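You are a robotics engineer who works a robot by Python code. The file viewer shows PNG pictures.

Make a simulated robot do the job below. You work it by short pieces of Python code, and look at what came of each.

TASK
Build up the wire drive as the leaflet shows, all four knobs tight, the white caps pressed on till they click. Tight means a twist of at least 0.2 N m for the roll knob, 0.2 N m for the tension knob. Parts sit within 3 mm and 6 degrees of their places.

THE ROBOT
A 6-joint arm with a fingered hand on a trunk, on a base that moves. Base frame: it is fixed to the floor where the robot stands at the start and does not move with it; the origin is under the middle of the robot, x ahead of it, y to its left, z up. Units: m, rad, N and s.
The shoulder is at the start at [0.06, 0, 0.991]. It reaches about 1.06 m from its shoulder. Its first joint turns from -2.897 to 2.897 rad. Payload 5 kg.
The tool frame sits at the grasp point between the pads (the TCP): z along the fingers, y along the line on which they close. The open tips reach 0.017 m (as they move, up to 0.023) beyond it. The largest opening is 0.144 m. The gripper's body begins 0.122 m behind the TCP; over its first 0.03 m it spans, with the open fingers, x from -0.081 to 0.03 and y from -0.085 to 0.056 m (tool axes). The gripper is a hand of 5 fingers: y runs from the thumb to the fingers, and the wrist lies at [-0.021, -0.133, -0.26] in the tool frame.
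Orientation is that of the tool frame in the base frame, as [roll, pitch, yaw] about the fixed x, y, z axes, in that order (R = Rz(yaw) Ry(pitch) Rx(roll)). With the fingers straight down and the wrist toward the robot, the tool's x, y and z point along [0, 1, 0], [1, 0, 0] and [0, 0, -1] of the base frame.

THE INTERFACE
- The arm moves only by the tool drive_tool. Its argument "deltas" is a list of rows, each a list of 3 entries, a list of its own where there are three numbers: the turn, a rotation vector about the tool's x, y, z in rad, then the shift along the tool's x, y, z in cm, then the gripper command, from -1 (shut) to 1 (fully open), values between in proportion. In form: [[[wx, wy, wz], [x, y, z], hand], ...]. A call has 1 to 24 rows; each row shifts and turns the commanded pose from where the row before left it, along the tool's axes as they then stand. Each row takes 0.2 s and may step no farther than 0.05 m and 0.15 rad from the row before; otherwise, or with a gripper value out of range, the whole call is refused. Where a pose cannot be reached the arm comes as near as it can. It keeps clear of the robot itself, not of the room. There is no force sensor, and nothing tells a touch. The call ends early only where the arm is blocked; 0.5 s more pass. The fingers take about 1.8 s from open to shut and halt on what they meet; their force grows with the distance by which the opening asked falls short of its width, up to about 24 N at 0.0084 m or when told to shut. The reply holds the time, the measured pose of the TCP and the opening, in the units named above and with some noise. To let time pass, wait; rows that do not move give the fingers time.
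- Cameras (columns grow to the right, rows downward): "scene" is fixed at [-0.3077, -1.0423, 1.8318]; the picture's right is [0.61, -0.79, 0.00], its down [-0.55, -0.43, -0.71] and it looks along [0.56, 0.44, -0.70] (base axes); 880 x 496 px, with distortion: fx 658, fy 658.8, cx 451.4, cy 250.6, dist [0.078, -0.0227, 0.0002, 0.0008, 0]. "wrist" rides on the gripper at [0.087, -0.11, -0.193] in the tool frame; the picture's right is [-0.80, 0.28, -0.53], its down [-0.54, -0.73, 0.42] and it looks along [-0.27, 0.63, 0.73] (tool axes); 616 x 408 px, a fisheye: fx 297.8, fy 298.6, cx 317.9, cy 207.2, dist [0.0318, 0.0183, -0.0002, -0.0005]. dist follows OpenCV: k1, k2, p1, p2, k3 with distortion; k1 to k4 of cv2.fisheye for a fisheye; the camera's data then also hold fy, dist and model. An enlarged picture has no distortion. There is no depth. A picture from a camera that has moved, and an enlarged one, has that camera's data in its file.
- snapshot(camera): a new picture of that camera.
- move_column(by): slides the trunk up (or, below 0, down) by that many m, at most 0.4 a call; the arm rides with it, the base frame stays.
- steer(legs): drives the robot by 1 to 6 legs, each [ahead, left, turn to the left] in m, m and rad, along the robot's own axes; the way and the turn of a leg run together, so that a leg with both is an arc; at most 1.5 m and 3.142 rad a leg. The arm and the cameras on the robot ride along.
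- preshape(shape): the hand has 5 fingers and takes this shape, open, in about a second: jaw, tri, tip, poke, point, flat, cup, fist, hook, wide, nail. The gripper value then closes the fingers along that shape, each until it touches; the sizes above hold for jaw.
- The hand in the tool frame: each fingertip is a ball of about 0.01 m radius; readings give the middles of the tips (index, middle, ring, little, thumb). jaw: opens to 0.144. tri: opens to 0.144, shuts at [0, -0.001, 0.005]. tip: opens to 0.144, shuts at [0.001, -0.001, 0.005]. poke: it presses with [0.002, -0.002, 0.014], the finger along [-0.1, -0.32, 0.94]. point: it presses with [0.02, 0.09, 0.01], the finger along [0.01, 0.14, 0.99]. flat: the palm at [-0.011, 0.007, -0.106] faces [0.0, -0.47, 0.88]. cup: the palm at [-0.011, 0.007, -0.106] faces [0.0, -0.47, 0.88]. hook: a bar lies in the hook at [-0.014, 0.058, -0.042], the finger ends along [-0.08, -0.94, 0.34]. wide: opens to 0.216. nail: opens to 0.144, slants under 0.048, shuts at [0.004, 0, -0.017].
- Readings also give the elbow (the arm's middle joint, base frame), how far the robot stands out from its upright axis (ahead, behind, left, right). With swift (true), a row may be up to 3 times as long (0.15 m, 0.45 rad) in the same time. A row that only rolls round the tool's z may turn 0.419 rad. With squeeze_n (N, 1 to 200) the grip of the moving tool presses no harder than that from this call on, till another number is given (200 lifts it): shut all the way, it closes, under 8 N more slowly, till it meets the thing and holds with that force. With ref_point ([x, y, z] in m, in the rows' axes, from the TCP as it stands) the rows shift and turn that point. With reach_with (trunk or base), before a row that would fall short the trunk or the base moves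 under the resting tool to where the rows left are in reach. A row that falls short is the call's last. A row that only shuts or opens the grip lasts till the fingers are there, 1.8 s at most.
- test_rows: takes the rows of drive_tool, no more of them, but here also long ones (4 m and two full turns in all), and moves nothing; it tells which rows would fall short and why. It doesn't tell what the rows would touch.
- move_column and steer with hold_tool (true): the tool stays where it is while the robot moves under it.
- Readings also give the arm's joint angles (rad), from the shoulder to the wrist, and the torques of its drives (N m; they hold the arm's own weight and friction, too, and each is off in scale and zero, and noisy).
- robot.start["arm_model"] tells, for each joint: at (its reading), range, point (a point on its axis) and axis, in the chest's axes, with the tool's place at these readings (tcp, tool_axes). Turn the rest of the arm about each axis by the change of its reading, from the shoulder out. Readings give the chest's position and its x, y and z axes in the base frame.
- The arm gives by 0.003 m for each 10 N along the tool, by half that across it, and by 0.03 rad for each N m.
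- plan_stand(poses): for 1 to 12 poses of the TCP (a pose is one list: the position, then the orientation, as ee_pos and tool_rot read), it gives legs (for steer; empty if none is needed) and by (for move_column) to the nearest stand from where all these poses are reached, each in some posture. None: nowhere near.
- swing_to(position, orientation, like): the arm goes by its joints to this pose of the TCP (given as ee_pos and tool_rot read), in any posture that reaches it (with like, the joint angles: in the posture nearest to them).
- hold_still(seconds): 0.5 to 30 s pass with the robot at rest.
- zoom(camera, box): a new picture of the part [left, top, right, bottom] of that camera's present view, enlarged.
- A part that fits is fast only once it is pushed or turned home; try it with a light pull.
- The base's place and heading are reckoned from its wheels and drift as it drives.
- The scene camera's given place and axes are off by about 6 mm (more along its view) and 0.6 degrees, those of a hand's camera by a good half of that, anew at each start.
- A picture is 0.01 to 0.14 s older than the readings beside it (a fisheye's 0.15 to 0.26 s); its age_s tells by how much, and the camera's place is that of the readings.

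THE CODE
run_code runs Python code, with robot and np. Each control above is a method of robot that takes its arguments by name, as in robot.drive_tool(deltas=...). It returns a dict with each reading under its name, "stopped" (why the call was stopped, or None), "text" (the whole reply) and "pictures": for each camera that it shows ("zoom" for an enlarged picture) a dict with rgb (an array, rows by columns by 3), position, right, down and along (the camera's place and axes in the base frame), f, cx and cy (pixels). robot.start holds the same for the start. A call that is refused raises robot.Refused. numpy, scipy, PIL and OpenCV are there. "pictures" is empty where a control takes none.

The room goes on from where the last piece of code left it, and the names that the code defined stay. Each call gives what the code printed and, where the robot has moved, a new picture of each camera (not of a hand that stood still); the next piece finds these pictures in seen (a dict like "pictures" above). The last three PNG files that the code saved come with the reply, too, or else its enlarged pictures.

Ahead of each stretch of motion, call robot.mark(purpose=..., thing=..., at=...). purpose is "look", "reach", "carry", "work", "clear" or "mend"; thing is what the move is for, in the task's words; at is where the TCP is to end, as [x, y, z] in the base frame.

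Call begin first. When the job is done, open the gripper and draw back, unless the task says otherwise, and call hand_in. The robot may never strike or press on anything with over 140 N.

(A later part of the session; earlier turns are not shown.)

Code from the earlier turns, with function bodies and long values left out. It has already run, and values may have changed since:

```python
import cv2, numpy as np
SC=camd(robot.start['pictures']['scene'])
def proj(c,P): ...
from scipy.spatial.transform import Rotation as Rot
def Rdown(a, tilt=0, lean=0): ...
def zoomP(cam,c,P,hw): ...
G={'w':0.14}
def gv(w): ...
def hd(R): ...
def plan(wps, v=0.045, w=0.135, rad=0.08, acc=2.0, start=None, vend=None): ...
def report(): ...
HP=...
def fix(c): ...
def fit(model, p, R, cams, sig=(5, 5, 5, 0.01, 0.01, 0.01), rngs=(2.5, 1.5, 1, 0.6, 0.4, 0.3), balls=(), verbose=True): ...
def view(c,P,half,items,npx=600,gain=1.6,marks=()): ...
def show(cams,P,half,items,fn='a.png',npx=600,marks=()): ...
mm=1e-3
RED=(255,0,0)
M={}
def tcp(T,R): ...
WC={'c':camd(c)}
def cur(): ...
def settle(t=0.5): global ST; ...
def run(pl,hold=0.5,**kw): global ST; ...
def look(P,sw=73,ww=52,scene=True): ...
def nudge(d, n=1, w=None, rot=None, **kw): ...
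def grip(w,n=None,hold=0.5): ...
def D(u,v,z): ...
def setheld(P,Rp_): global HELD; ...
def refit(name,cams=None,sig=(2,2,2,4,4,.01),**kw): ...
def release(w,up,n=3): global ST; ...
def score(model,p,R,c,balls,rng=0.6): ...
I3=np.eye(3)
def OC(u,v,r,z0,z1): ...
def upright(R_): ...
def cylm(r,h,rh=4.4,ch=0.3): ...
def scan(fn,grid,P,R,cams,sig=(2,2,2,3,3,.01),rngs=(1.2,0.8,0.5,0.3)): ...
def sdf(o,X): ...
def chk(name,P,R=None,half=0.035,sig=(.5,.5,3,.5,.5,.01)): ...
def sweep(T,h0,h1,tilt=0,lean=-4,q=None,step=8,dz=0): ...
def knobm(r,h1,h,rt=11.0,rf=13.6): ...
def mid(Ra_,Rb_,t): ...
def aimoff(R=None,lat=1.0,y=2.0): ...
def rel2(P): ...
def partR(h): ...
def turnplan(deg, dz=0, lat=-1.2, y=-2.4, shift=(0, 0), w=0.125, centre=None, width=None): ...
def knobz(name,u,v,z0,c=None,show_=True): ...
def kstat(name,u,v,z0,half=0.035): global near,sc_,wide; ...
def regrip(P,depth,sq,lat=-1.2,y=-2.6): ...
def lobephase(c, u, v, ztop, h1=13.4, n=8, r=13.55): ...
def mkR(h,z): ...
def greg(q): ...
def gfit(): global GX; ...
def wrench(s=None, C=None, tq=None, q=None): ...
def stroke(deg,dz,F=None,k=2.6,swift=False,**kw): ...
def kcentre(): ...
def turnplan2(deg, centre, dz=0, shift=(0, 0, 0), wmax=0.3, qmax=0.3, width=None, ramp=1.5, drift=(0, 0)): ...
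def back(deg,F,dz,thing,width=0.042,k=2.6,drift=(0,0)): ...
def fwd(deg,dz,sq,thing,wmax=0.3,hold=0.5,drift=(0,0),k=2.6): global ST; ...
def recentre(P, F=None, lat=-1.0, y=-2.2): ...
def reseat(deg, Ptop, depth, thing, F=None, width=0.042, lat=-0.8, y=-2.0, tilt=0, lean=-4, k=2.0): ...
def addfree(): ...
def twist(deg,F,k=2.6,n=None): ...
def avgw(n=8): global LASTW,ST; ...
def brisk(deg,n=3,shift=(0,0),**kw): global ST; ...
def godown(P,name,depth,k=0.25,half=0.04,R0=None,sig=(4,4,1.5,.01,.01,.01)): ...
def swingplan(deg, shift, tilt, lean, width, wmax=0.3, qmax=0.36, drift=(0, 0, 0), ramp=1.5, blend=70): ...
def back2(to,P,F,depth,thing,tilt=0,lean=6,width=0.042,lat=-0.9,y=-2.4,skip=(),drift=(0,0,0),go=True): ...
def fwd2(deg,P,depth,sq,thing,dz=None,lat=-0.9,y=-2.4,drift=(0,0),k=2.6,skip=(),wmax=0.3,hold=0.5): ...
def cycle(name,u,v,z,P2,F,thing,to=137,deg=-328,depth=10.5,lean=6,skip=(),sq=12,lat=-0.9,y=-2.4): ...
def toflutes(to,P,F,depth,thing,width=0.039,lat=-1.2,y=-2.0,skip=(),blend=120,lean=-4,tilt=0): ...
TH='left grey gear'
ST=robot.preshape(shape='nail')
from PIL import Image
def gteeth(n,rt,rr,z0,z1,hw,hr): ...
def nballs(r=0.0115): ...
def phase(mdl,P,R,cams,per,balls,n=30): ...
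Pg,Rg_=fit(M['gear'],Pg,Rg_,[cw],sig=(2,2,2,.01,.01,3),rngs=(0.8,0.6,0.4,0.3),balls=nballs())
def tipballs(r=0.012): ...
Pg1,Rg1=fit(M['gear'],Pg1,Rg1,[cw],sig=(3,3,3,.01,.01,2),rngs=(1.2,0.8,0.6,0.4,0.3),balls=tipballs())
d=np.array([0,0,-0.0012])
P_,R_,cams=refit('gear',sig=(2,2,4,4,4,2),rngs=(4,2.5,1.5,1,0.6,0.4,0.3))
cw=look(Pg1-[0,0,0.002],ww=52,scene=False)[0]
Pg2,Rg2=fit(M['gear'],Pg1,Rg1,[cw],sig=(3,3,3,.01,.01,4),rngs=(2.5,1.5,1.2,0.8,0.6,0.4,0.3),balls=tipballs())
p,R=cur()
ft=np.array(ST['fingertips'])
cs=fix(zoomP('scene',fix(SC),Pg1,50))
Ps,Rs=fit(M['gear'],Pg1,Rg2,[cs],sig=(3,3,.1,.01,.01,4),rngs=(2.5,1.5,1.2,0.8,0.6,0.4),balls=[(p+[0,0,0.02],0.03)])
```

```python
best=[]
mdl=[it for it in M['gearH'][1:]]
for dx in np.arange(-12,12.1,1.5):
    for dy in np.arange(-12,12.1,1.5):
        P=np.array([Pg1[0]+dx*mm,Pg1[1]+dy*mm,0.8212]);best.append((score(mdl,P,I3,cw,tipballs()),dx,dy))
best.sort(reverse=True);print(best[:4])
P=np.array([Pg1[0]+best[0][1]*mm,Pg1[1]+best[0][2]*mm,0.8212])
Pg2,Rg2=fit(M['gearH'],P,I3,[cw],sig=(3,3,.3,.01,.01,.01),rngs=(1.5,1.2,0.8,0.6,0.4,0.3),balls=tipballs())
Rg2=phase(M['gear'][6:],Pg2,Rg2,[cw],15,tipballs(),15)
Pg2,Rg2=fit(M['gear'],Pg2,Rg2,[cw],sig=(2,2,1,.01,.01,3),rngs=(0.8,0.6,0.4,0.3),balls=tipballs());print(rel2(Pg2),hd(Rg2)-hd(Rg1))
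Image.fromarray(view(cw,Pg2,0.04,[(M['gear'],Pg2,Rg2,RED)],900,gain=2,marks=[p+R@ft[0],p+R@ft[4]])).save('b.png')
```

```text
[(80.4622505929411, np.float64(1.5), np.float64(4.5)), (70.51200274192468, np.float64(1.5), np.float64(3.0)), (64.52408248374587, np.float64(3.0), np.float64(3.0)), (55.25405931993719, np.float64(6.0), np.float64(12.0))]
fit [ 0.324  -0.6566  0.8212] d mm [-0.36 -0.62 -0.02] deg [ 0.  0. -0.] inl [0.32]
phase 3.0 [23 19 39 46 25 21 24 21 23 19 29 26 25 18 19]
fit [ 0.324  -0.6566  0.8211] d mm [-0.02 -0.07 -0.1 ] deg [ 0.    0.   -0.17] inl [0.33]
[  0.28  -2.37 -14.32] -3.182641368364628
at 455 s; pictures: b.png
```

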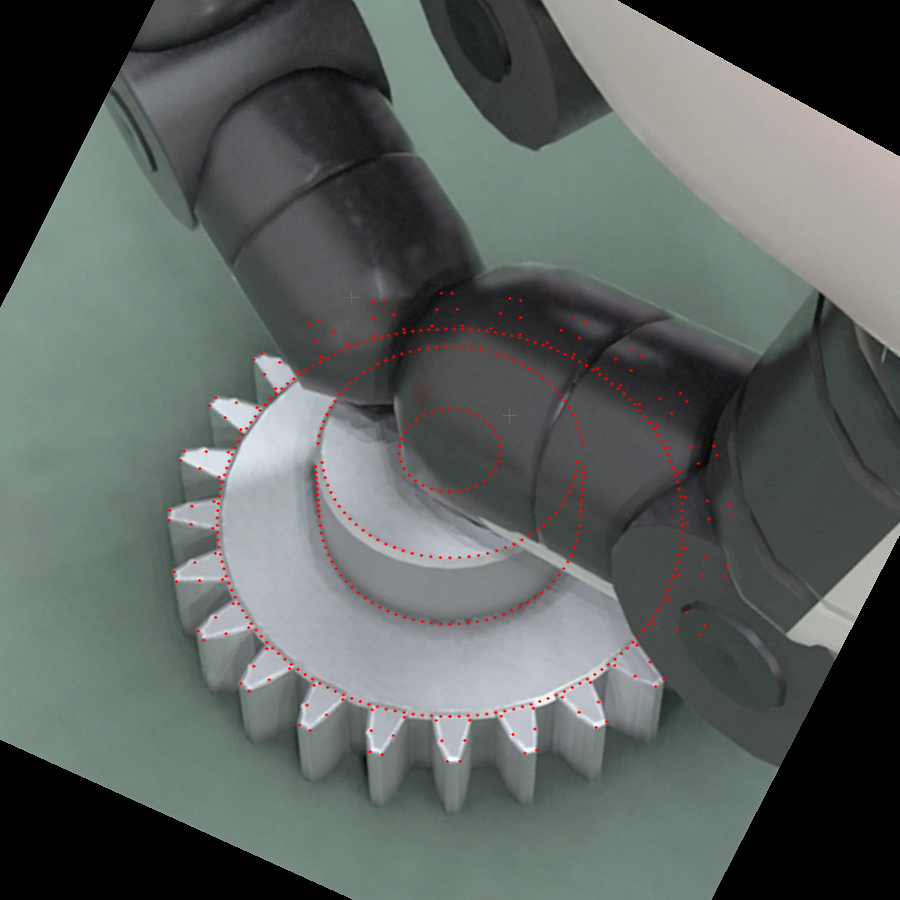

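View /workdir/runs/start0/b.png

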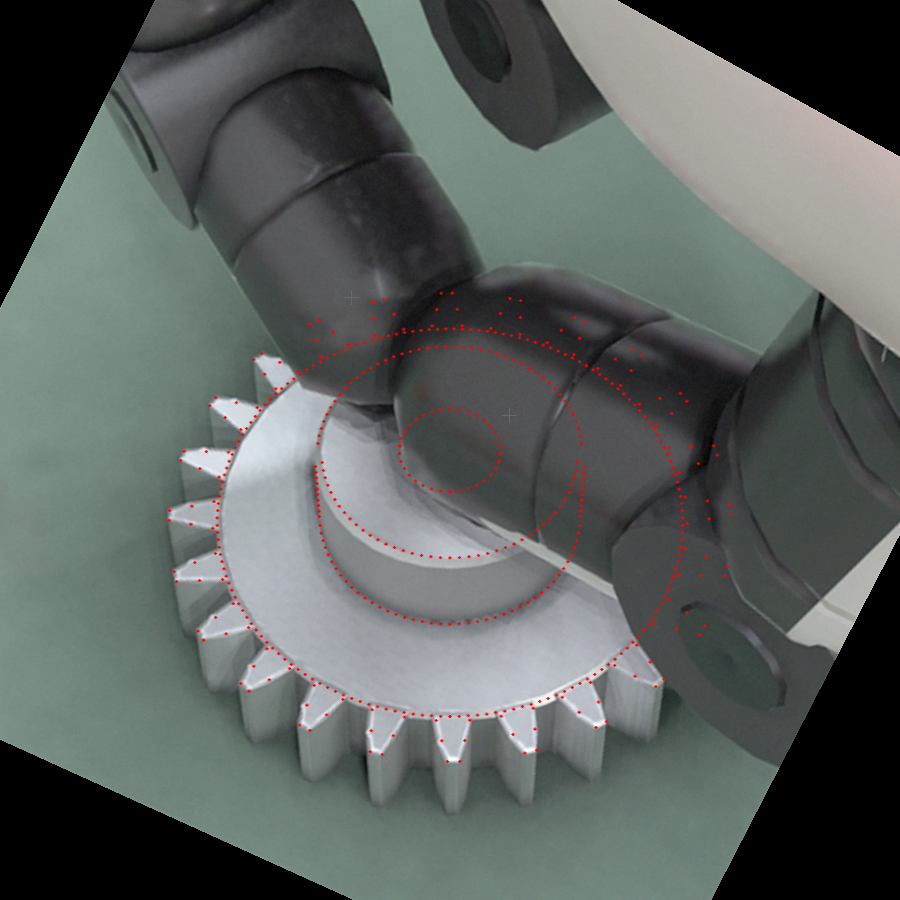

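```python
ws=[]
for k,v in list(globals().items()):
    if isinstance(v,dict) and 'width' in v and 'time_s' in v: ws.append((v['time_s'],k,v['width'],v.get('shape'),v['fingertips'][0],v['fingertips'][4]))
    elif isinstance(v,list) and v and isinstance(v[0],dict) and 'width' in v[0]:
        for s in v: ws.append((s['time_s'],k,s['width'],s.get('shape'),s['fingertips'][0],s['fingertips'][4]))
for w_ in sorted(ws,key=lambda x:x[0]): print(w_)
print(robot.start.keys())
print(HP)
```

```text
(454.9, 'ST', 0.0002, 'nail', [0.0056, 0.0076, -0.0155], [0.0032, -0.0111, -0.0165])
dict_keys(['stopped', 'text', 'time_s', 'ee_pos', 'tool_rot', 'width', 'shape', 'fingertips', 'joint angles', 'joint torques', 'elbow', 'trunk travel left (down, up)', 'robot x, y, heading', 'stands out', 'chest position', 'chest axes', 'pictures', 'arm_model'])
{'cam': ([0.087, -0.11, -0.193], 0.02), 'wrist': ([-0.021, -0.133, -0.26], 0.07), 'w2': ([-0.021, -0.091, -0.204], 0.048), 'palm': ([-0.022, -0.045, -0.155], 0.045), 'p1': ([0.005, -0.01, -0.135], 0.028), 'p4': ([-0.052, -0.02, -0.135], 0.028), 'kn1': ([0.012, 0.038, -0.1], 0.02), 'kn4': ([-0.06, 0.03, -0.1], 0.02), 'thumb': ([0, -0.06, -0.11], 0.03), 'idx': ([0.01, 0.045, -0.05], 0.015), 'tip': ([0, 0.005, 0.008], 0.022), 'stalk': ([0.045, -0.1, -0.2], 0.02)}
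at 455 s; pictures: none, as the robot has not moved
```

```python
Rn=Rdown(-80,0,-2.5)
tg=tcp(Pg2+aimoff(Rn,1.8,1.0)+[0,0,-0.0015],Rn)
robot.mark(purpose='mend',thing=TH,at=list(map(float,tg)))
p,R=cur()
release(0.031,0);settle(0.5);report()
run(plan([(tg+[0,0,0.006],Rn,None),(tg,Rn,None)],v=0.006,rad=0.003,acc=1),squeeze_n=200)
cw=look(Pg2-[0,0,0.008],ww=52,scene=False)[0]
Pg3,Rg3=fit(M['gear'],Pg2,Rg2,[cw],sig=(3,3,3,.01,.01,2),rngs=(2,1.2,0.8,0.6,0.4,0.3),balls=tipballs());print('lat,y,z',rel2(Pg3));wrench()
p,R=cur();ft=np.array(ST['fingertips'])
Image.fromarray(view(cw,Pg3-[0,0,0.005],0.04,[(M['gear'],Pg3,Rg3,RED)],900,gain=2,marks=[p+R@ft[0],p+R@ft[4]])).save('a.png')
```

```text
t 456.7 p [ 0.3213 -0.6605  0.8184] hd -79.8 zaxis [-0.0029 -0.0082 -1.    ] w 0.0282 idx [ 0.0026  0.0258 -0.0158] thumb [ 0.0032 -0.0269 -0.0174] stopped None
t 458.3 p [ 0.3235 -0.6601  0.8037] hd -79.8 zaxis [ 0.0039 -0.0396 -0.9992] w 0.0318 idx [ 0.0026  0.0258 -0.0158] thumb [ 0.0037 -0.0282 -0.0177] stopped None
 err mm [ 0.3 -0.8  1.1] rot [0.0033 0.0038 0.003 ] ee-cam [-1.8  0.1 -0.4] tq [0.38, -16.5, -0.6, -11.68, -1.39, 0.37, -0.1]
fit [ 0.3239 -0.6578  0.8214] d mm [-0.1  -1.16  0.32] deg [ 0.  -0.  -0.1] inl [0.61]
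lat,y,z [-2.29 -0.74  0.76]
F uvz [-1.  -0.1  2.7] twist -0.06 +- 0.04 res [ 0.5  0.3 -0.9  0.9 -0.1 -0.5]
at 458 s; pictures: scene, wrist, a.png
```

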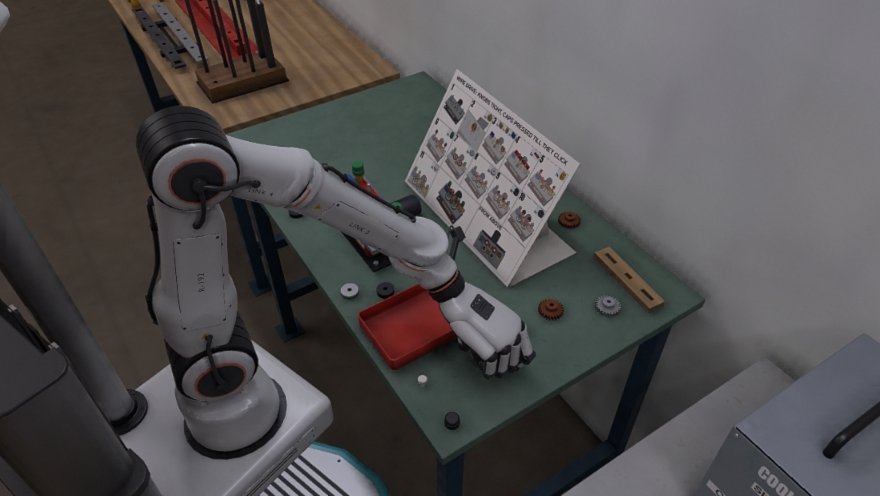

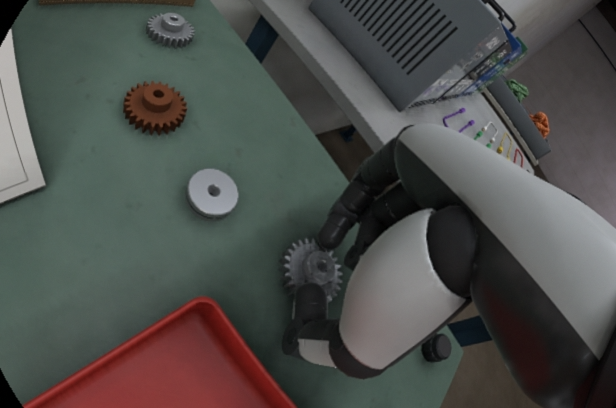

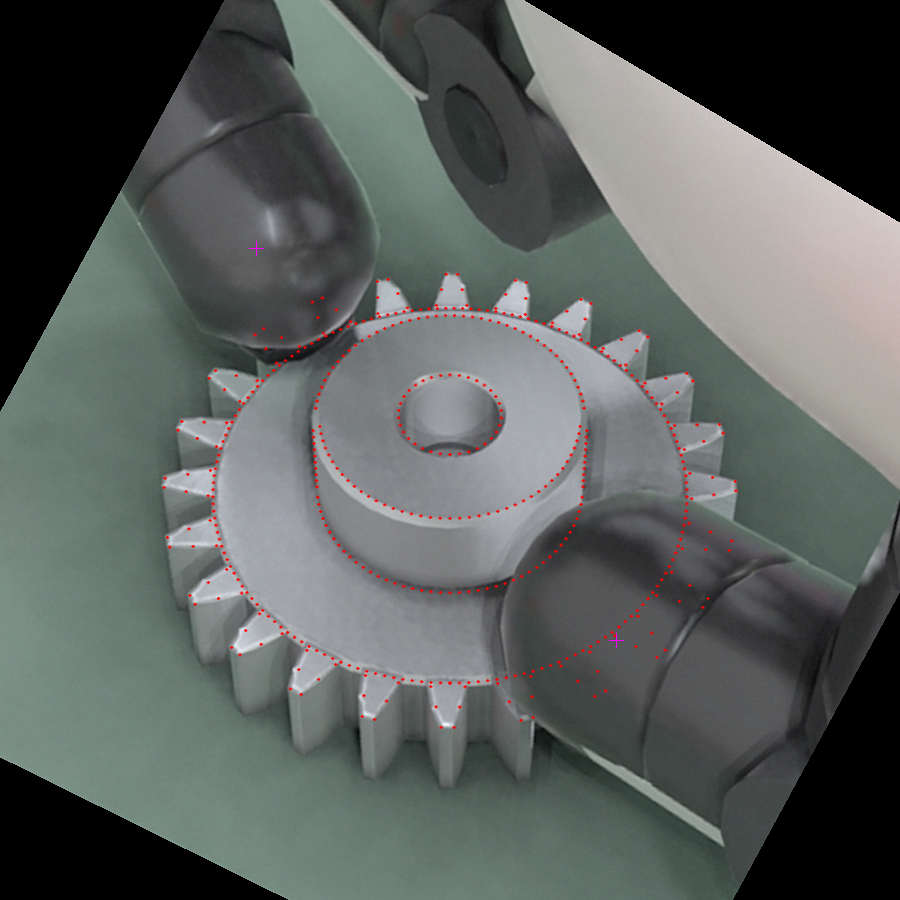

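```python
setheld(Pg3,Rg3)
grip(0,5,hold=0);wrench()
settle(0.5);report();wrench()
cw=look(Pg3-[0,0,0.008],ww=52,scene=False)[0]
Pg4,Rg4=fit(M['gear'],Pg3,Rg3,[cw],sig=(3,3,3,2,2,3),rngs=(2.5,2,1.2,0.8,0.6,0.4,0.3),balls=tipballs());print('lat,y,z',rel2(Pg4))
p,R=cur();ft=np.array(ST['fingertips'])
Image.fromarray(view(cw,Pg4-[0,0,0.005],0.04,[(M['gear'],Pg4,Rg4,RED)],900,gain=2,marks=[p+R@ft[0],p+R@ft[4]])).save('a.png')
```

```text
t 459.2 p [ 0.3223 -0.66    0.8025] hd -79.9 zaxis [ 0.004  -0.0404 -0.9992] w 0.0252 idx [ 0.0036  0.0199 -0.0163] thumb [ 0.003  -0.0233 -0.0189] stopped None
 err mm [-1.2  0.1 -1.2] rot [-0.0008 -0.0001 -0.001 ] ee-cam [-0.1 -0.3  0.9] tq [0.26, -17.26, -0.5, -12.69, -1.63, 0.27, 0.04]
F uvz [-1.3 -1.6  1.6] twist -0.00 +- 0.04 res [-0.1  0.3 -0.2  0.   0.1 -0.1]
t 459.8 p [ 0.3224 -0.6602  0.803 ] hd -79.9 zaxis [ 0.0043 -0.0408 -0.9992] w 0.0192 idx [ 0.0039  0.0183 -0.0159] thumb [ 0.0034 -0.0227 -0.0181] stopped None
F uvz [-0.   0.1  0.5] twist -0.01 +- 0.04 res [ 0.7  0.  -0.9  1.1 -0.3 -0.5]
fit [ 0.3229 -0.6559  0.8213] d mm [-0.97  1.87 -0.08] deg [ 0.19 -0.19  0.36] inl [0.5]
lat,y,z [-1.83 -2.62  1.36]
at 460 s; pictures: scene, wrist, a.png
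```

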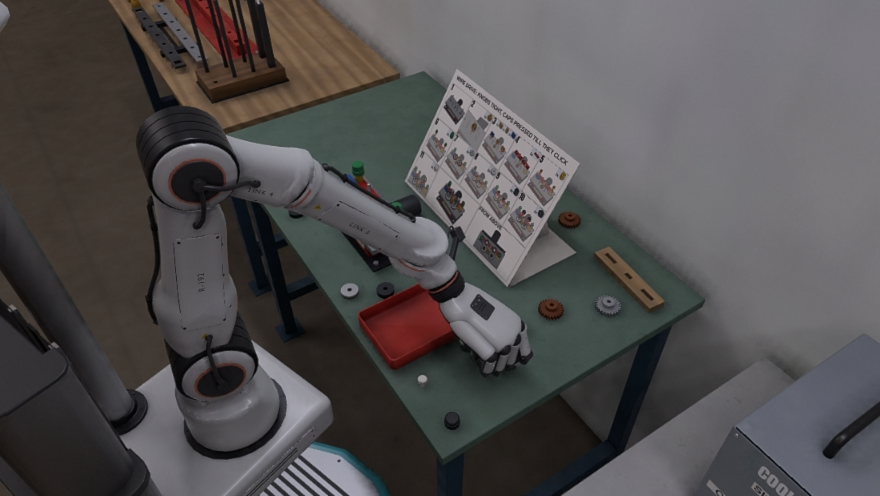

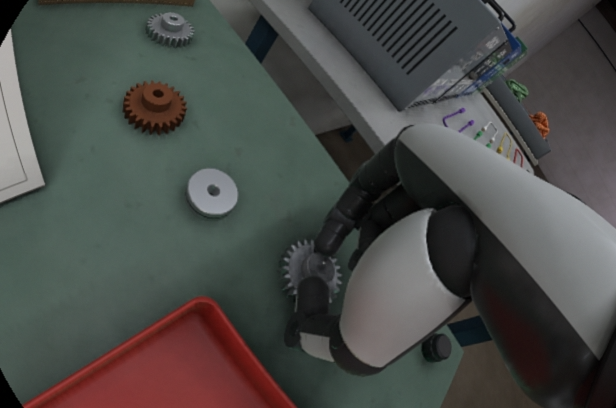

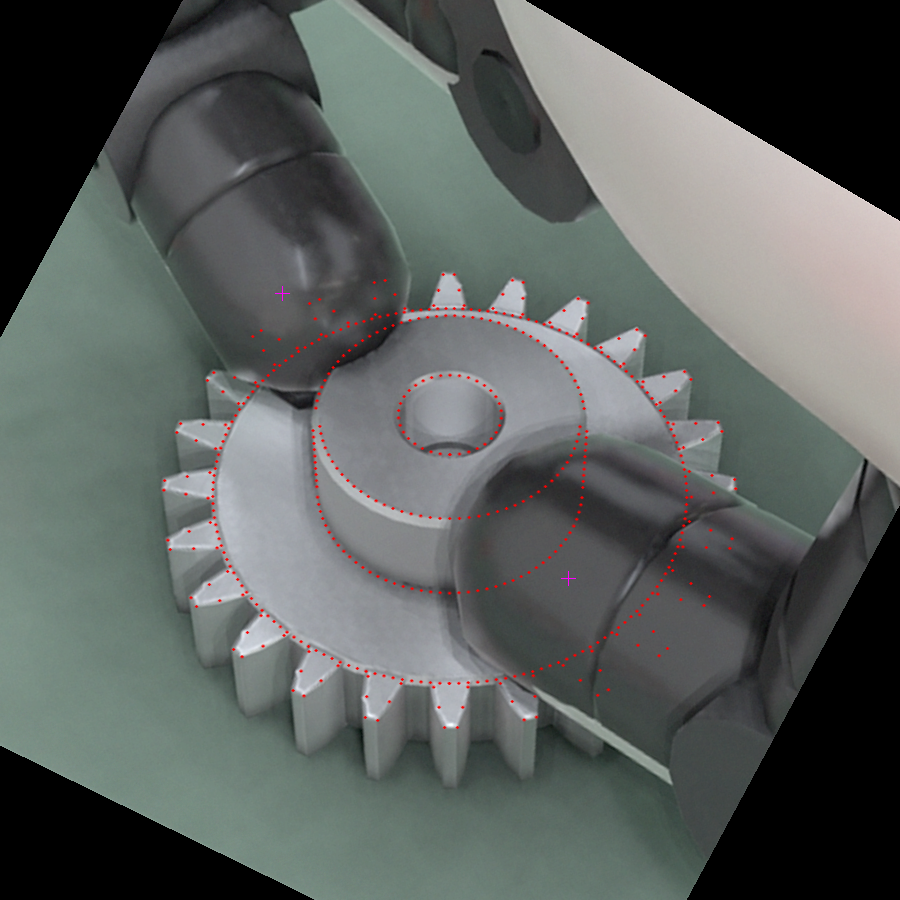

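```python
p,R=cur();ft=np.array(ST['fingertips'])
c1=fix(zoomP('wrist',fix(WC['c']),p+R@np.array([0.003,-0.04,-0.025]),56));c2=fix(zoomP('wrist',fix(WC['c']),p+R@np.array([0.003,0.03,-0.03]),52))
def enh(im,g=0.5,k=1.5): return (255*k*(im/255.)**g).clip(0,255).astype(np.uint8)
ims=[]
for c in (c1,c2):
    im=cv2.resize(enh(c['rgb'],0.6,1.4),None,fx=1.5,fy=1.5,interpolation=cv2.INTER_CUBIC)
    for f in (ft[0],ft[4]):
        u=(proj(c,p+R@f)[0]+0.5)*1.5-0.5;cv2.drawMarker(im,(int(u[0]),int(u[1])),(255,0,255),cv2.MARKER_CROSS,14,1)
    ims.append(im)
Image.fromarray(np.hstack(ims)).save('b.png');print([i.shape for i in ims])
```

```text
[(924, 924, 3), (924, 924, 3)]
at 460 s; pictures: b.png
```

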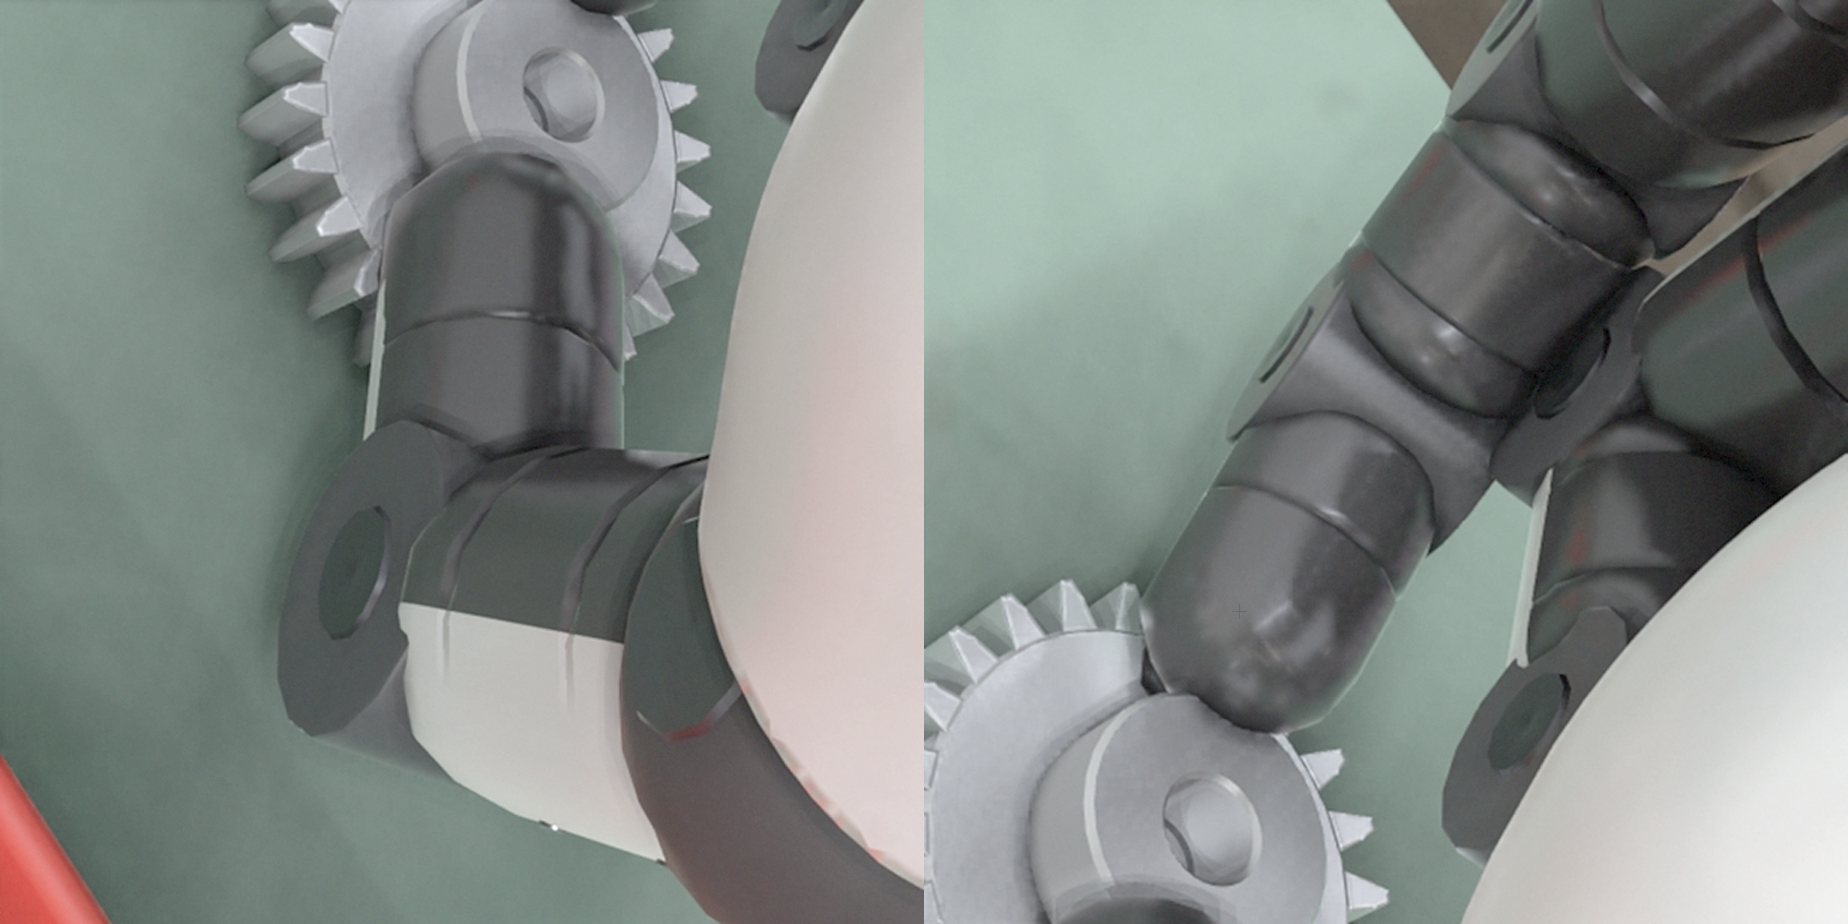

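```python
def rayT(c,u,v,s=1.5):
    u=(u+0.5)/s-0.5;v=(v+0.5)/s-0.5;d=c['along']+c['right']*(u-c['cx'])/c['f']+c['down']*(v-c['cy'])/c['f'];p,R=cur();return R.T@(c['position']-p),R.T@d/np.linalg.norm(d)
for nm,c,(u,v),xs in (('thumb dip',c1,(352,570),(0.012,0.014,0.016,0.018)),('idx dip',c2,(1285-924,345),(0.012,0.014,0.016,0.018)),('idx nail',c2,(1152-924,688),(0.005,0.007,0.009))):
    o,d=rayT(c,u,v)
    for x in xs: print(nm,((o+d*(x-o[0])/d[0])*1000).round(1))
# ball centres from outlines
def ballfit(c,pts):
    ds=np.array([rayT(c,*q)[1] for q in pts]);a=np.linalg.lstsq(ds,np.ones(len(ds)),rcond=None)[0];ca=1/np.linalg.norm(a);return rayT(c,0,0)[0],a*ca,np.sqrt(1-ca*ca)
for nm,c,pts,f in (('thumb',c1,[(385,240),(398,200),(440,168),(500,151),(560,160),(600,200),(620,250)],ft[4]),('idx',c2,[(1150-924,580),(1141-924,620),(1150-924,660),(1172-924,690),(1230-924,720),(1275-924,731),(1320-924,718),(1360-924,675)],ft[0])):
    o,d,s=ballfit(c,pts);t=(f-o)@d;print(nm,'nearest',((o+d*t)*1000).round(1),'reading',f*1000,'r',s*t*1000,'ray',d.round(2))
```

```text
thumb dip [ 12.  -56.7 -31.1]
thumb dip [ 14.  -58.1 -35.5]
thumb dip [ 16.  -59.4 -40. ]
thumb dip [ 18.  -60.8 -44.4]
idx dip [ 12.   39.2 -24.8]
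idx dip [ 14.   35.2 -29.4]
idx dip [ 16.   31.1 -34. ]
idx dip [ 18.   27.1 -38.7]
idx nail [ 5.  13.3 -5.7]
idx nail [  7.   10.3 -10.4]
idx nail [  9.    7.3 -15.1]
thumb nearest [  1.7 -23.2 -18.7] reading [  3.4 -22.7 -18.1] r 11.336680725494418 ray [-0.39  0.4   0.83]
idx nearest [  2.4  18.8 -16.9] reading [  3.9  18.3 -15.9] r 10.329447183249641 ray [-0.36  0.54  0.76]
at 460 s; pictures: none, as the robot has not moved
```

```python
settle(0.5);report();setheld(Pg4,Rg4)
robot.mark(purpose='carry',thing=TH,at=list(map(float,D(-36.58,0,5))))
nudge([0,0,0.008],2,hold=0);wrench()
P_,R_,cams=refit('gear',sig=(2,2,6,4,4,2),rngs=(4,2.5,1.5,1,0.6,0.4,0.3));print(rel2(P_),P_)
show(cams,P_-[0,0,0.006],0.045,[(M['gear'],P_,R_,RED)],npx=800)
```

```text
t 460.3 p [ 0.324  -0.6595  0.8046] hd -79.8 zaxis [ 0.0056 -0.0408 -0.9992] w 0.0181 idx [ 0.0039  0.0183 -0.0159] thumb [ 0.0034 -0.0227 -0.0181] stopped None
t 461.1 p [ 0.3235 -0.6595  0.8113] hd -79.8 zaxis [ 0.0035 -0.0398 -0.9992] w 0.0165 idx [ 0.0045  0.017  -0.0159] thumb [ 0.0027 -0.0214 -0.0182] stopped None
 err mm [-0.5 -0.  -1.3] rot [ 0.001   0.0021 -0.    ] ee-cam [ 0.4 -0.7 -0.2] tq [0.07, -17.5, -0.46, -13.44, -1.69, 0.17, 0.0]
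F uvz [-0.8 -1.1 -0.1] twist -0.05 +- 0.04 res [-0.   0.7 -0.8  0.4  0.2 -0.3]
fit [ 0.3217 -0.6574  0.8282] d mm [-0.78 -1.47  0.15] deg [12.06 -7.31 -0.08] inl [0.23]
rel [-4.5566  0.0847 -0.108 ] axis [-0.1276 -0.2125  0.9688]
[-4.47 -0.89 -0.11] [ 0.3217 -0.6574  0.8282]
at 461 s; pictures: scene, wrist, a.png
```

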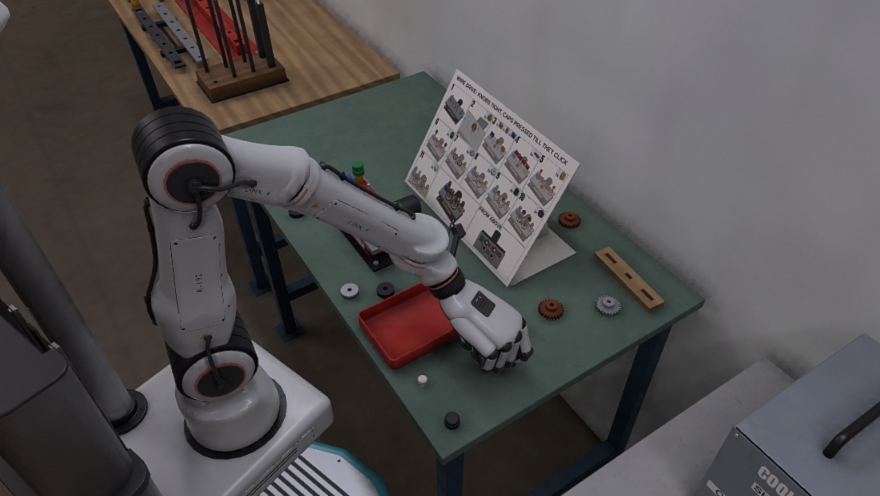

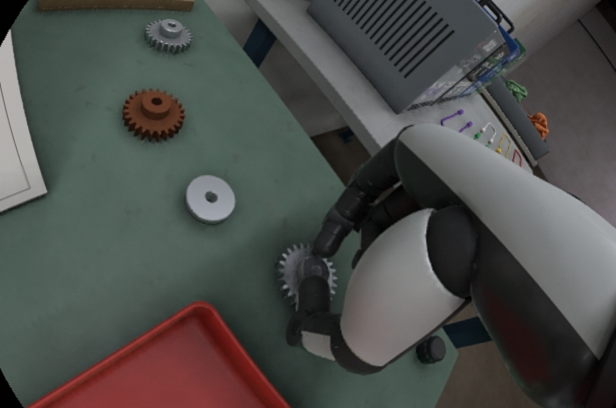

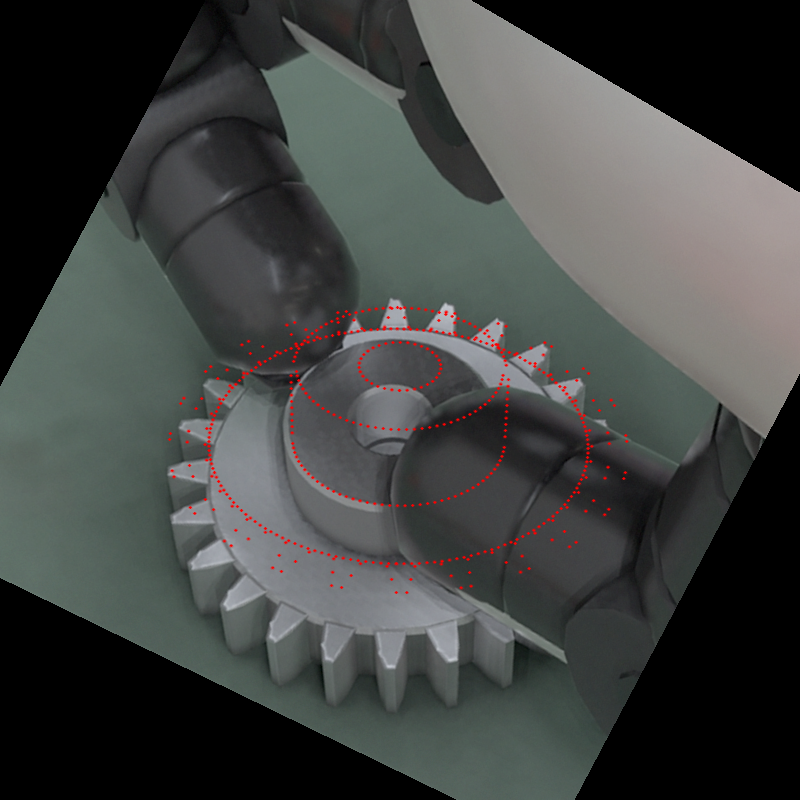

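```python
cw=cams[0]
for dz in (0,2,4):
    P=Pg4+[0,0,dz*mm]
    Pq,Rq=fit(M['gear'],P,Rg4,[cw],sig=(3,3,3,3,3,3),rngs=(2,1.5,1.2,0.8,0.6,0.4,0.3),balls=tipballs());print(rel2(Pq),Rq[:,2])
settle(0.5);report()
cw=look(Pg4-[0,0,0.004],ww=52,scene=False)[0]
Pg5,Rg5=fit(M['gear'],Pg4,Rg4,[cw],sig=(3,3,3,3,3,3),rngs=(2,1.5,1.2,0.8,0.6,0.4,0.3),balls=tipballs());print(rel2(Pg5),Rg5[:,2]);wrench()
p,R=cur();ft=np.array(ST['fingertips'])
Image.fromarray(view(cw,Pg5-[0,0,0.005],0.04,[(M['gear'],Pg5,Rg5,RED)],900,gain=2,marks=[p+R@ft[0],p+R@ft[4]])).save('a.png')
```

```text
fit [ 0.324  -0.6553  0.8224] d mm [1.09 0.67 1.1 ] deg [-0.96  1.84 -0.96] inl [0.47]
[-1.79 -2.61 -5.86] [0.0289 0.0133 0.9995]
fit [ 0.3241 -0.6551  0.8226] d mm [ 1.15  0.79 -0.7 ] deg [-0.9   1.82 -0.96] inl [0.48]
[-1.72 -2.72 -5.66] [0.0284 0.0121 0.9995]
fit [ 0.3241 -0.655   0.8228] d mm [ 1.2   0.92 -2.49] deg [-0.82  1.78 -0.96] inl [0.48]
[-1.64 -2.84 -5.45] [0.0279 0.0109 0.9996]
t 461.6 p [ 0.3248 -0.659   0.8113] hd -79.8 zaxis [ 0.0044 -0.0398 -0.9992] w 0.0159 idx [ 0.0045  0.017  -0.0159] thumb [ 0.0027 -0.0214 -0.0182] stopped None
fit [ 0.3258 -0.6547  0.8211] d mm [ 2.88  1.2  -0.2 ] deg [-0.    0.22 -1.03] inl [0.48]
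[-1.34 -2.61 -7.11] [ 0.0004 -0.0032  1.    ]
F uvz [ 0.6 -0.1 -0.8] twist 0.03 +- 0.04 res [-1.   0.7  0.5 -1.1  0.5  0.4]
at 462 s; pictures: scene, wrist, a.png
```

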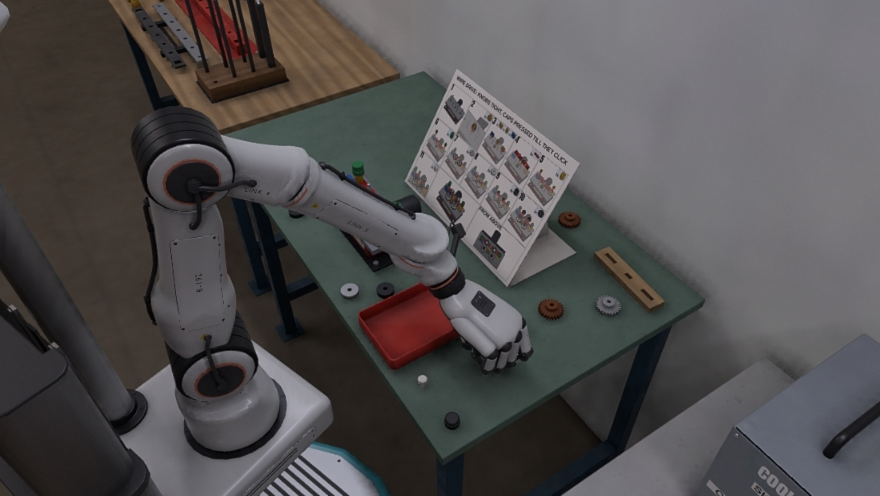

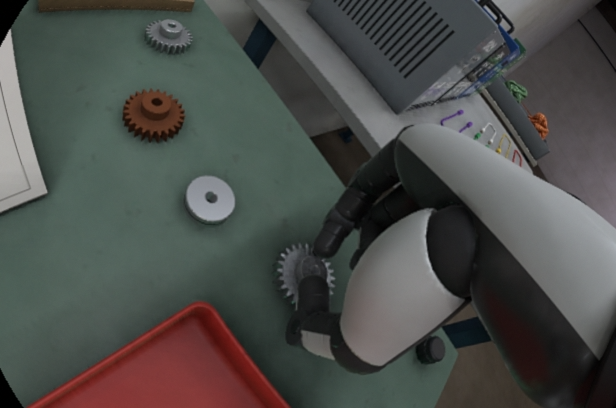

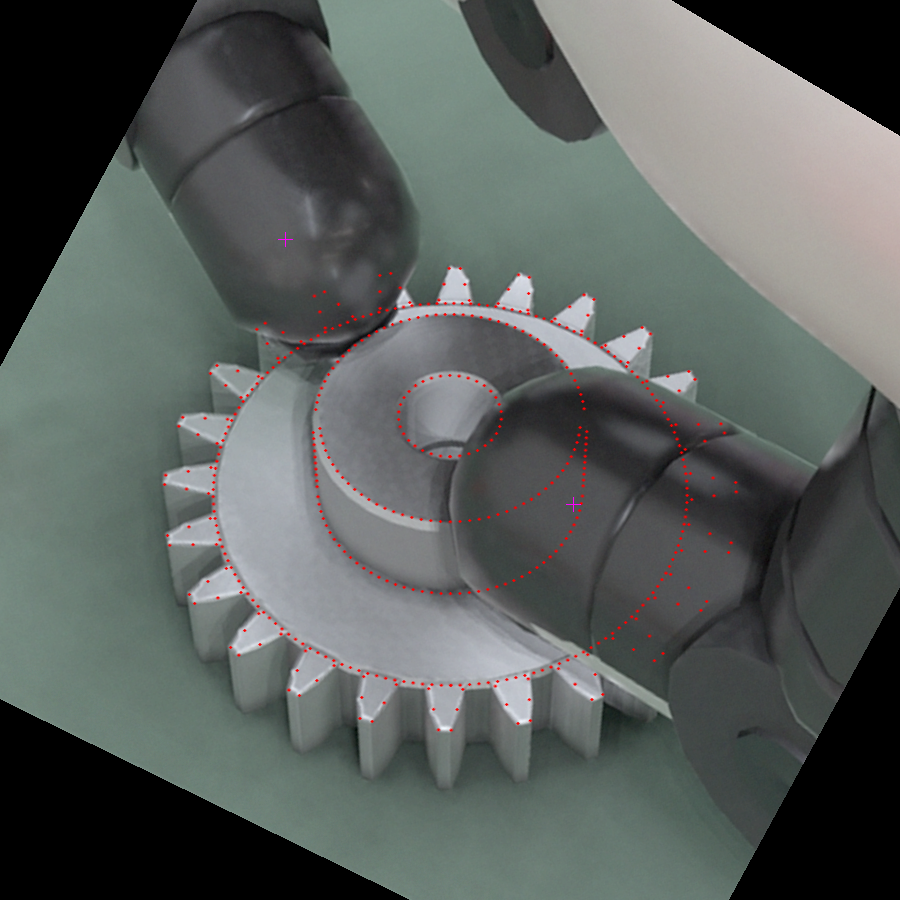

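```python
Rn=Rdown(-80,0,1.5)
tg=tcp(Pg5+aimoff(Rn,1.0,1.8)+[0,0,-0.0035],Rn)
robot.mark(purpose='mend',thing=TH,at=list(map(float,tg)))
ST=robot.drive_tool(deltas=[[[0,0,0],[0,0,0],gv(0.029)]],squeeze_n=200);G['w']=0.029
run(plan([(tg+[0,0,0.005],Rn,None),(tg,Rn,None)],v=0.005,rad=0.003,acc=1))
cw=look(Pg5-[0,0,0.008],ww=52,scene=False)[0]
Pg6,Rg6=fit(M['gear'],Pg5,Rg5,[cw],sig=(3,3,3,.01,.01,2),rngs=(2,1.2,0.8,0.6,0.4,0.3),balls=tipballs());print('lat,y,z',rel2(Pg6));avgw(3)
p,R=cur();ft=np.array(ST['fingertips'])
Image.fromarray(view(cw,Pg6-[0,0,0.005],0.04,[(M['gear'],Pg6,Rg6,RED)],900,gain=2,marks=[p+R@ft[0],p+R@ft[4]])).save('a.png')
```

```text
t 464.7 p [ 0.3239 -0.6577  0.8031] hd -80.3 zaxis [ 0.0049  0.0185 -0.9998] w 0.0303 idx [ 0.0027  0.0249 -0.0155] thumb [ 0.0031 -0.0265 -0.0179] stopped None
 err mm [-0.3 -0.5  2.5] rot [-0.0073 -0.0093 -0.0057] ee-cam [-1.1 -1.3  0.5] tq [-1.38, -14.24, -0.55, -9.51, -0.61, -0.06, -0.21]
fit [ 0.3254 -0.6547  0.8216] d mm [-0.38  0.04  0.48] deg [ 0.  -0.   0.1] inl [0.6]
lat,y,z [-0.82 -2.21  1.43]
mean [ -1.023 -13.867  -0.373  -9.343  -0.767  -0.177  -0.107] sd [0.096 0.284 0.168 0.116 0.047 0.012 0.04 ]
F uvz [ 1.8 -0.5  8.6] twist -0.01 +- 0.04 res [-0.3  0.6 -0.3 -0.2  0.3 -0. ]
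at 466 s; pictures: scene, wrist, a.png
```

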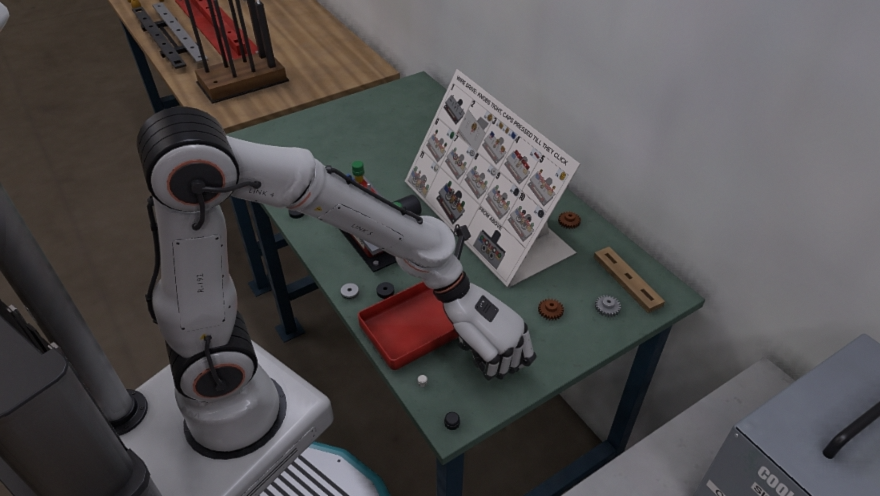

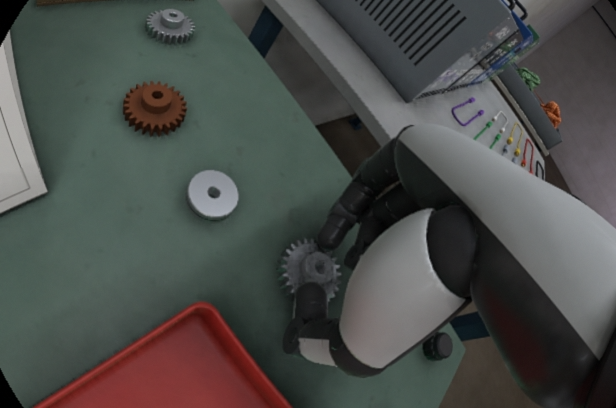

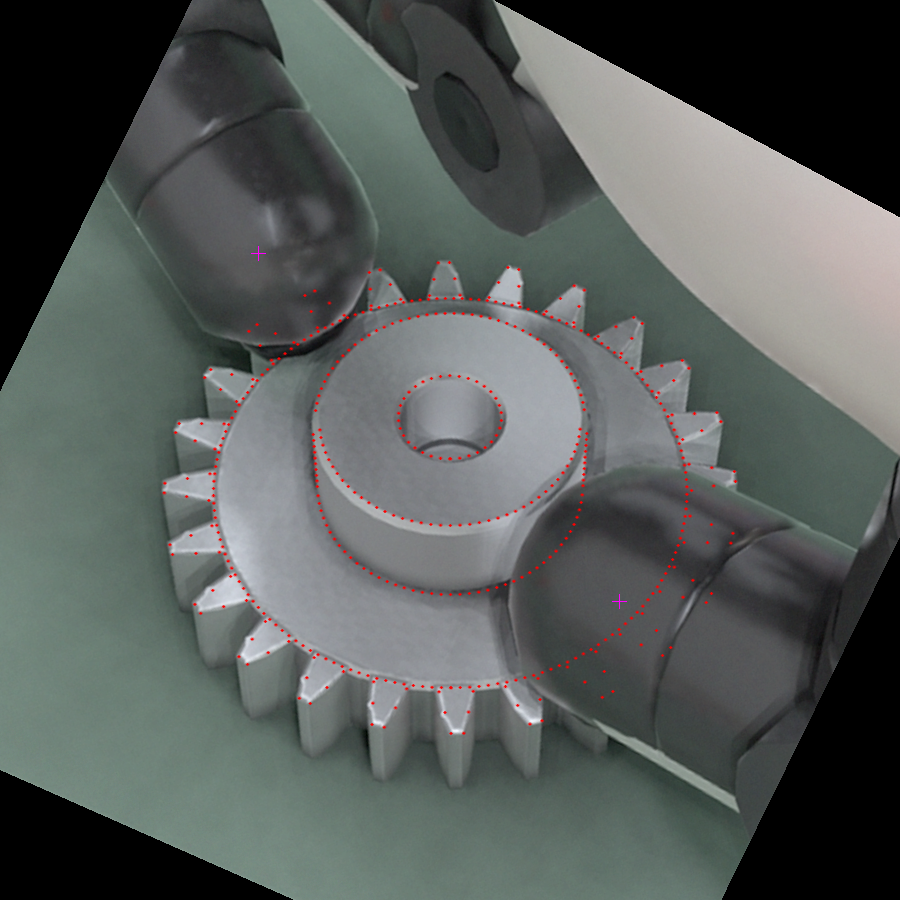

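```python
p,R=cur();Pi=p+R@np.array([0.003,0.022,-0.006]);Q=Rot.from_rotvec(R[:,0]*np.radians(-1.2)).as_matrix();p1=Pi+Q@(p-Pi)
rows=[[[np.radians(-1.2),0,0],(100*R.T@(p1-p)).tolist(),gv(G['w'])],[[0,0,0],[0,0,0],-1]]
run(dict(rows=rows,P=[p1],R=[Q@R],w=0),hold=0,squeeze_n=16);wrench()
settle(0.5);report();wrench()
cw=look(Pg6-[0,0,0.008],ww=52,scene=False)[0]
Pg7,Rg7=fit(M['gear'],Pg6,Rg6,[cw],sig=(3,3,3,2,2,3),rngs=(2.5,2,1.2,0.8,0.6,0.4,0.3),balls=tipballs());print('lat,y,z',rel2(Pg7))
p,R=cur();ft=np.array(ST['fingertips'])
Image.fromarray(view(cw,Pg7-[0,0,0.005],0.04,[(M['gear'],Pg7,Rg7,RED)],900,gain=2,marks=[p+R@ft[0],p+R@ft[4]])).save('a.png')
```

```text
t 467.3 p [ 0.3227 -0.6601  0.8035] hd -80.3 zaxis [ 0.0074  0.0017 -1.    ] w 0.0278 idx [ 0.0027  0.0236 -0.0167] thumb [ 0.0031 -0.0233 -0.0182] stopped None
 err mm [-1.2 -2.3  0.8] rot [0.0039 0.0009 0.0005] ee-cam [-0.1 -0.2 -2.3] tq [-0.97, -14.96, -0.6, -10.62, -0.96, 0.1, -0.06]
F uvz [1.9 0.6 4.3] twist 0.04 +- 0.04 res [-0.9  1.7 -0.8 -0.4  0.8 -0.1]
t 467.8 p [ 0.3227 -0.6601  0.8033] hd -80.4 zaxis [ 0.0074  0.0017 -1.    ] w 0.0278 idx [ 0.0027  0.0236 -0.0167] thumb [ 0.0031 -0.0233 -0.0182] stopped None
F uvz [ 1.8 -0.5  5.8] twist -0.05 +- 0.04 res [-0.7  0.6  0.1 -0.7  0.4  0.2]
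fit [ 0.324  -0.6555  0.8223] d mm [-1.45 -0.78  0.7 ] deg [-0.05 -0.14  0.19] inl [0.58]
lat,y,z [-0.82 -3.59  1.98]
at 468 s; pictures: scene, wrist, a.png
```

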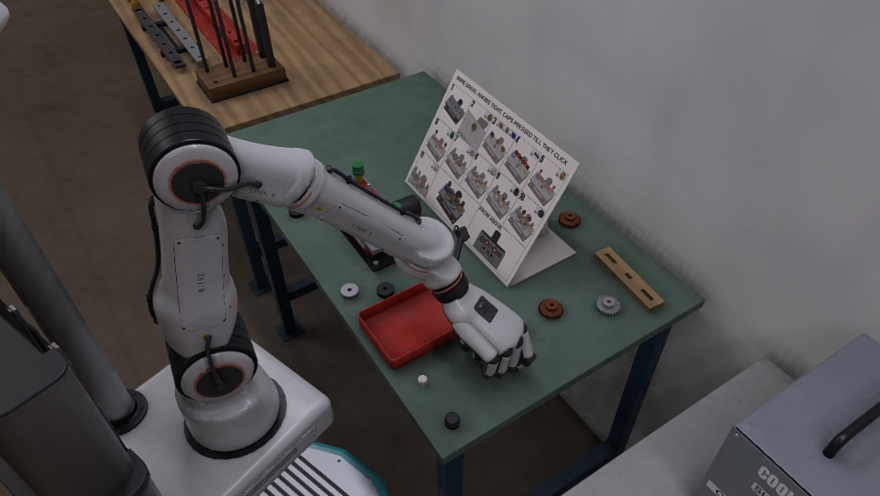

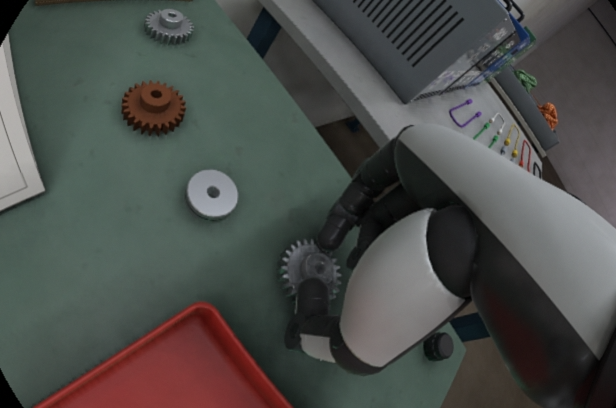

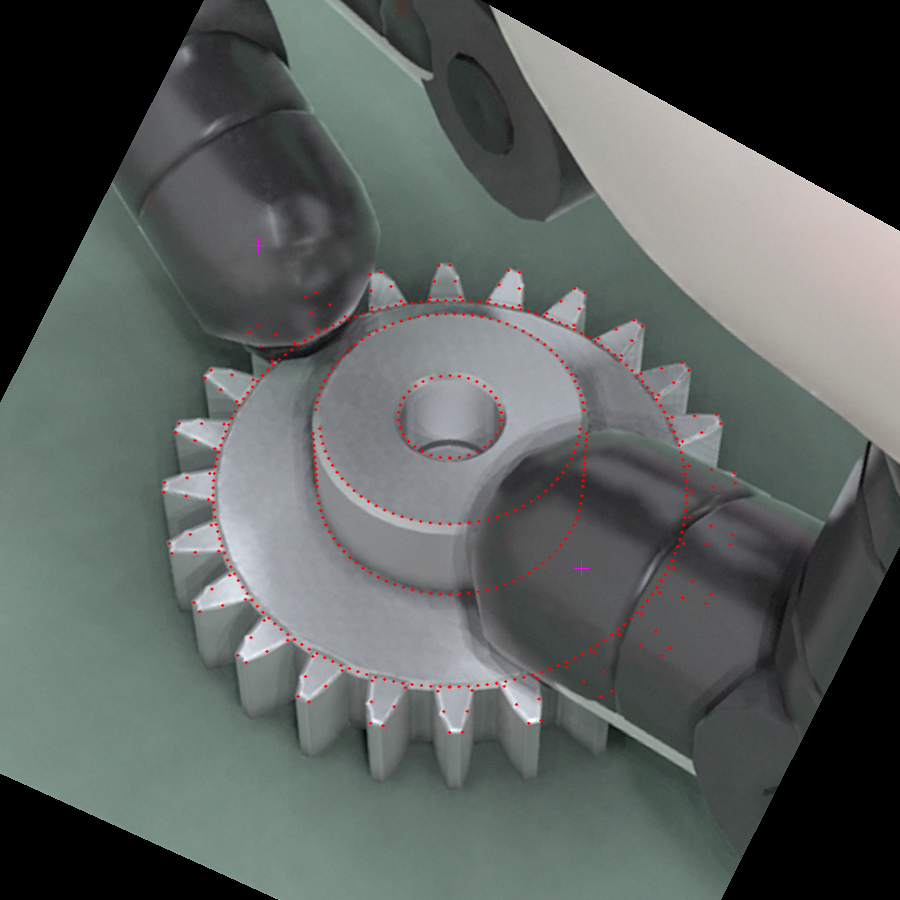

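```python
nudge([0,0,0.003],1,w=0,squeeze_n=3);settle(0.5);report();wrench()
cw=look(Pg7-[0,0,0.008],ww=52,scene=False)[0]
Pg8,Rg8=fit(M['gear'],Pg7,Rg7,[cw],sig=(3,3,3,2,2,3),rngs=(2.5,2,1.2,0.8,0.6,0.4,0.3),balls=tipballs());print('lat,y,z',rel2(Pg8))
p,R=cur();ft=np.array(ST['fingertips'])
Image.fromarray(view(cw,Pg8-[0,0,0.005],0.04,[(M['gear'],Pg8,Rg8,RED)],900,gain=2,marks=[p+R@ft[0],p+R@ft[4]])).save('a.png')
```

```text
t 468.9 p [ 0.3233 -0.6583  0.8036] hd -80.4 zaxis [ 0.0045  0.0048 -1.    ] w 0.022 idx [ 0.0037  0.0201 -0.0168] thumb [ 0.0027 -0.0209 -0.0181] stopped None
 err mm [ 0.6  1.8 -2.7] rot [ 0.0031  0.0029 -0.0003] ee-cam [-2.5 -0.3  0.2] tq [0.42, -16.95, -0.38, -12.67, -1.36, 0.04, -0.05]
t 469.4 p [ 0.3232 -0.6582  0.8037] hd -80.4 zaxis [ 0.0044  0.005  -1.    ] w 0.0213 idx [ 0.0037  0.0201 -0.0168] thumb [ 0.0027 -0.0209 -0.0181] stopped None
F uvz [-1.  -0.7  1.5] twist 0.02 +- 0.04 res [ 0.  -0.3  0.3 -0.1 -0.1  0.1]
fit [ 0.3254 -0.6552  0.8224] d mm [1.39 0.25 0.07] deg [-0.06 -0.32 -1.36] inl [0.49]
lat,y,z [-0.28 -1.83  1.65]
at 469 s; pictures: scene, wrist, a.png
```

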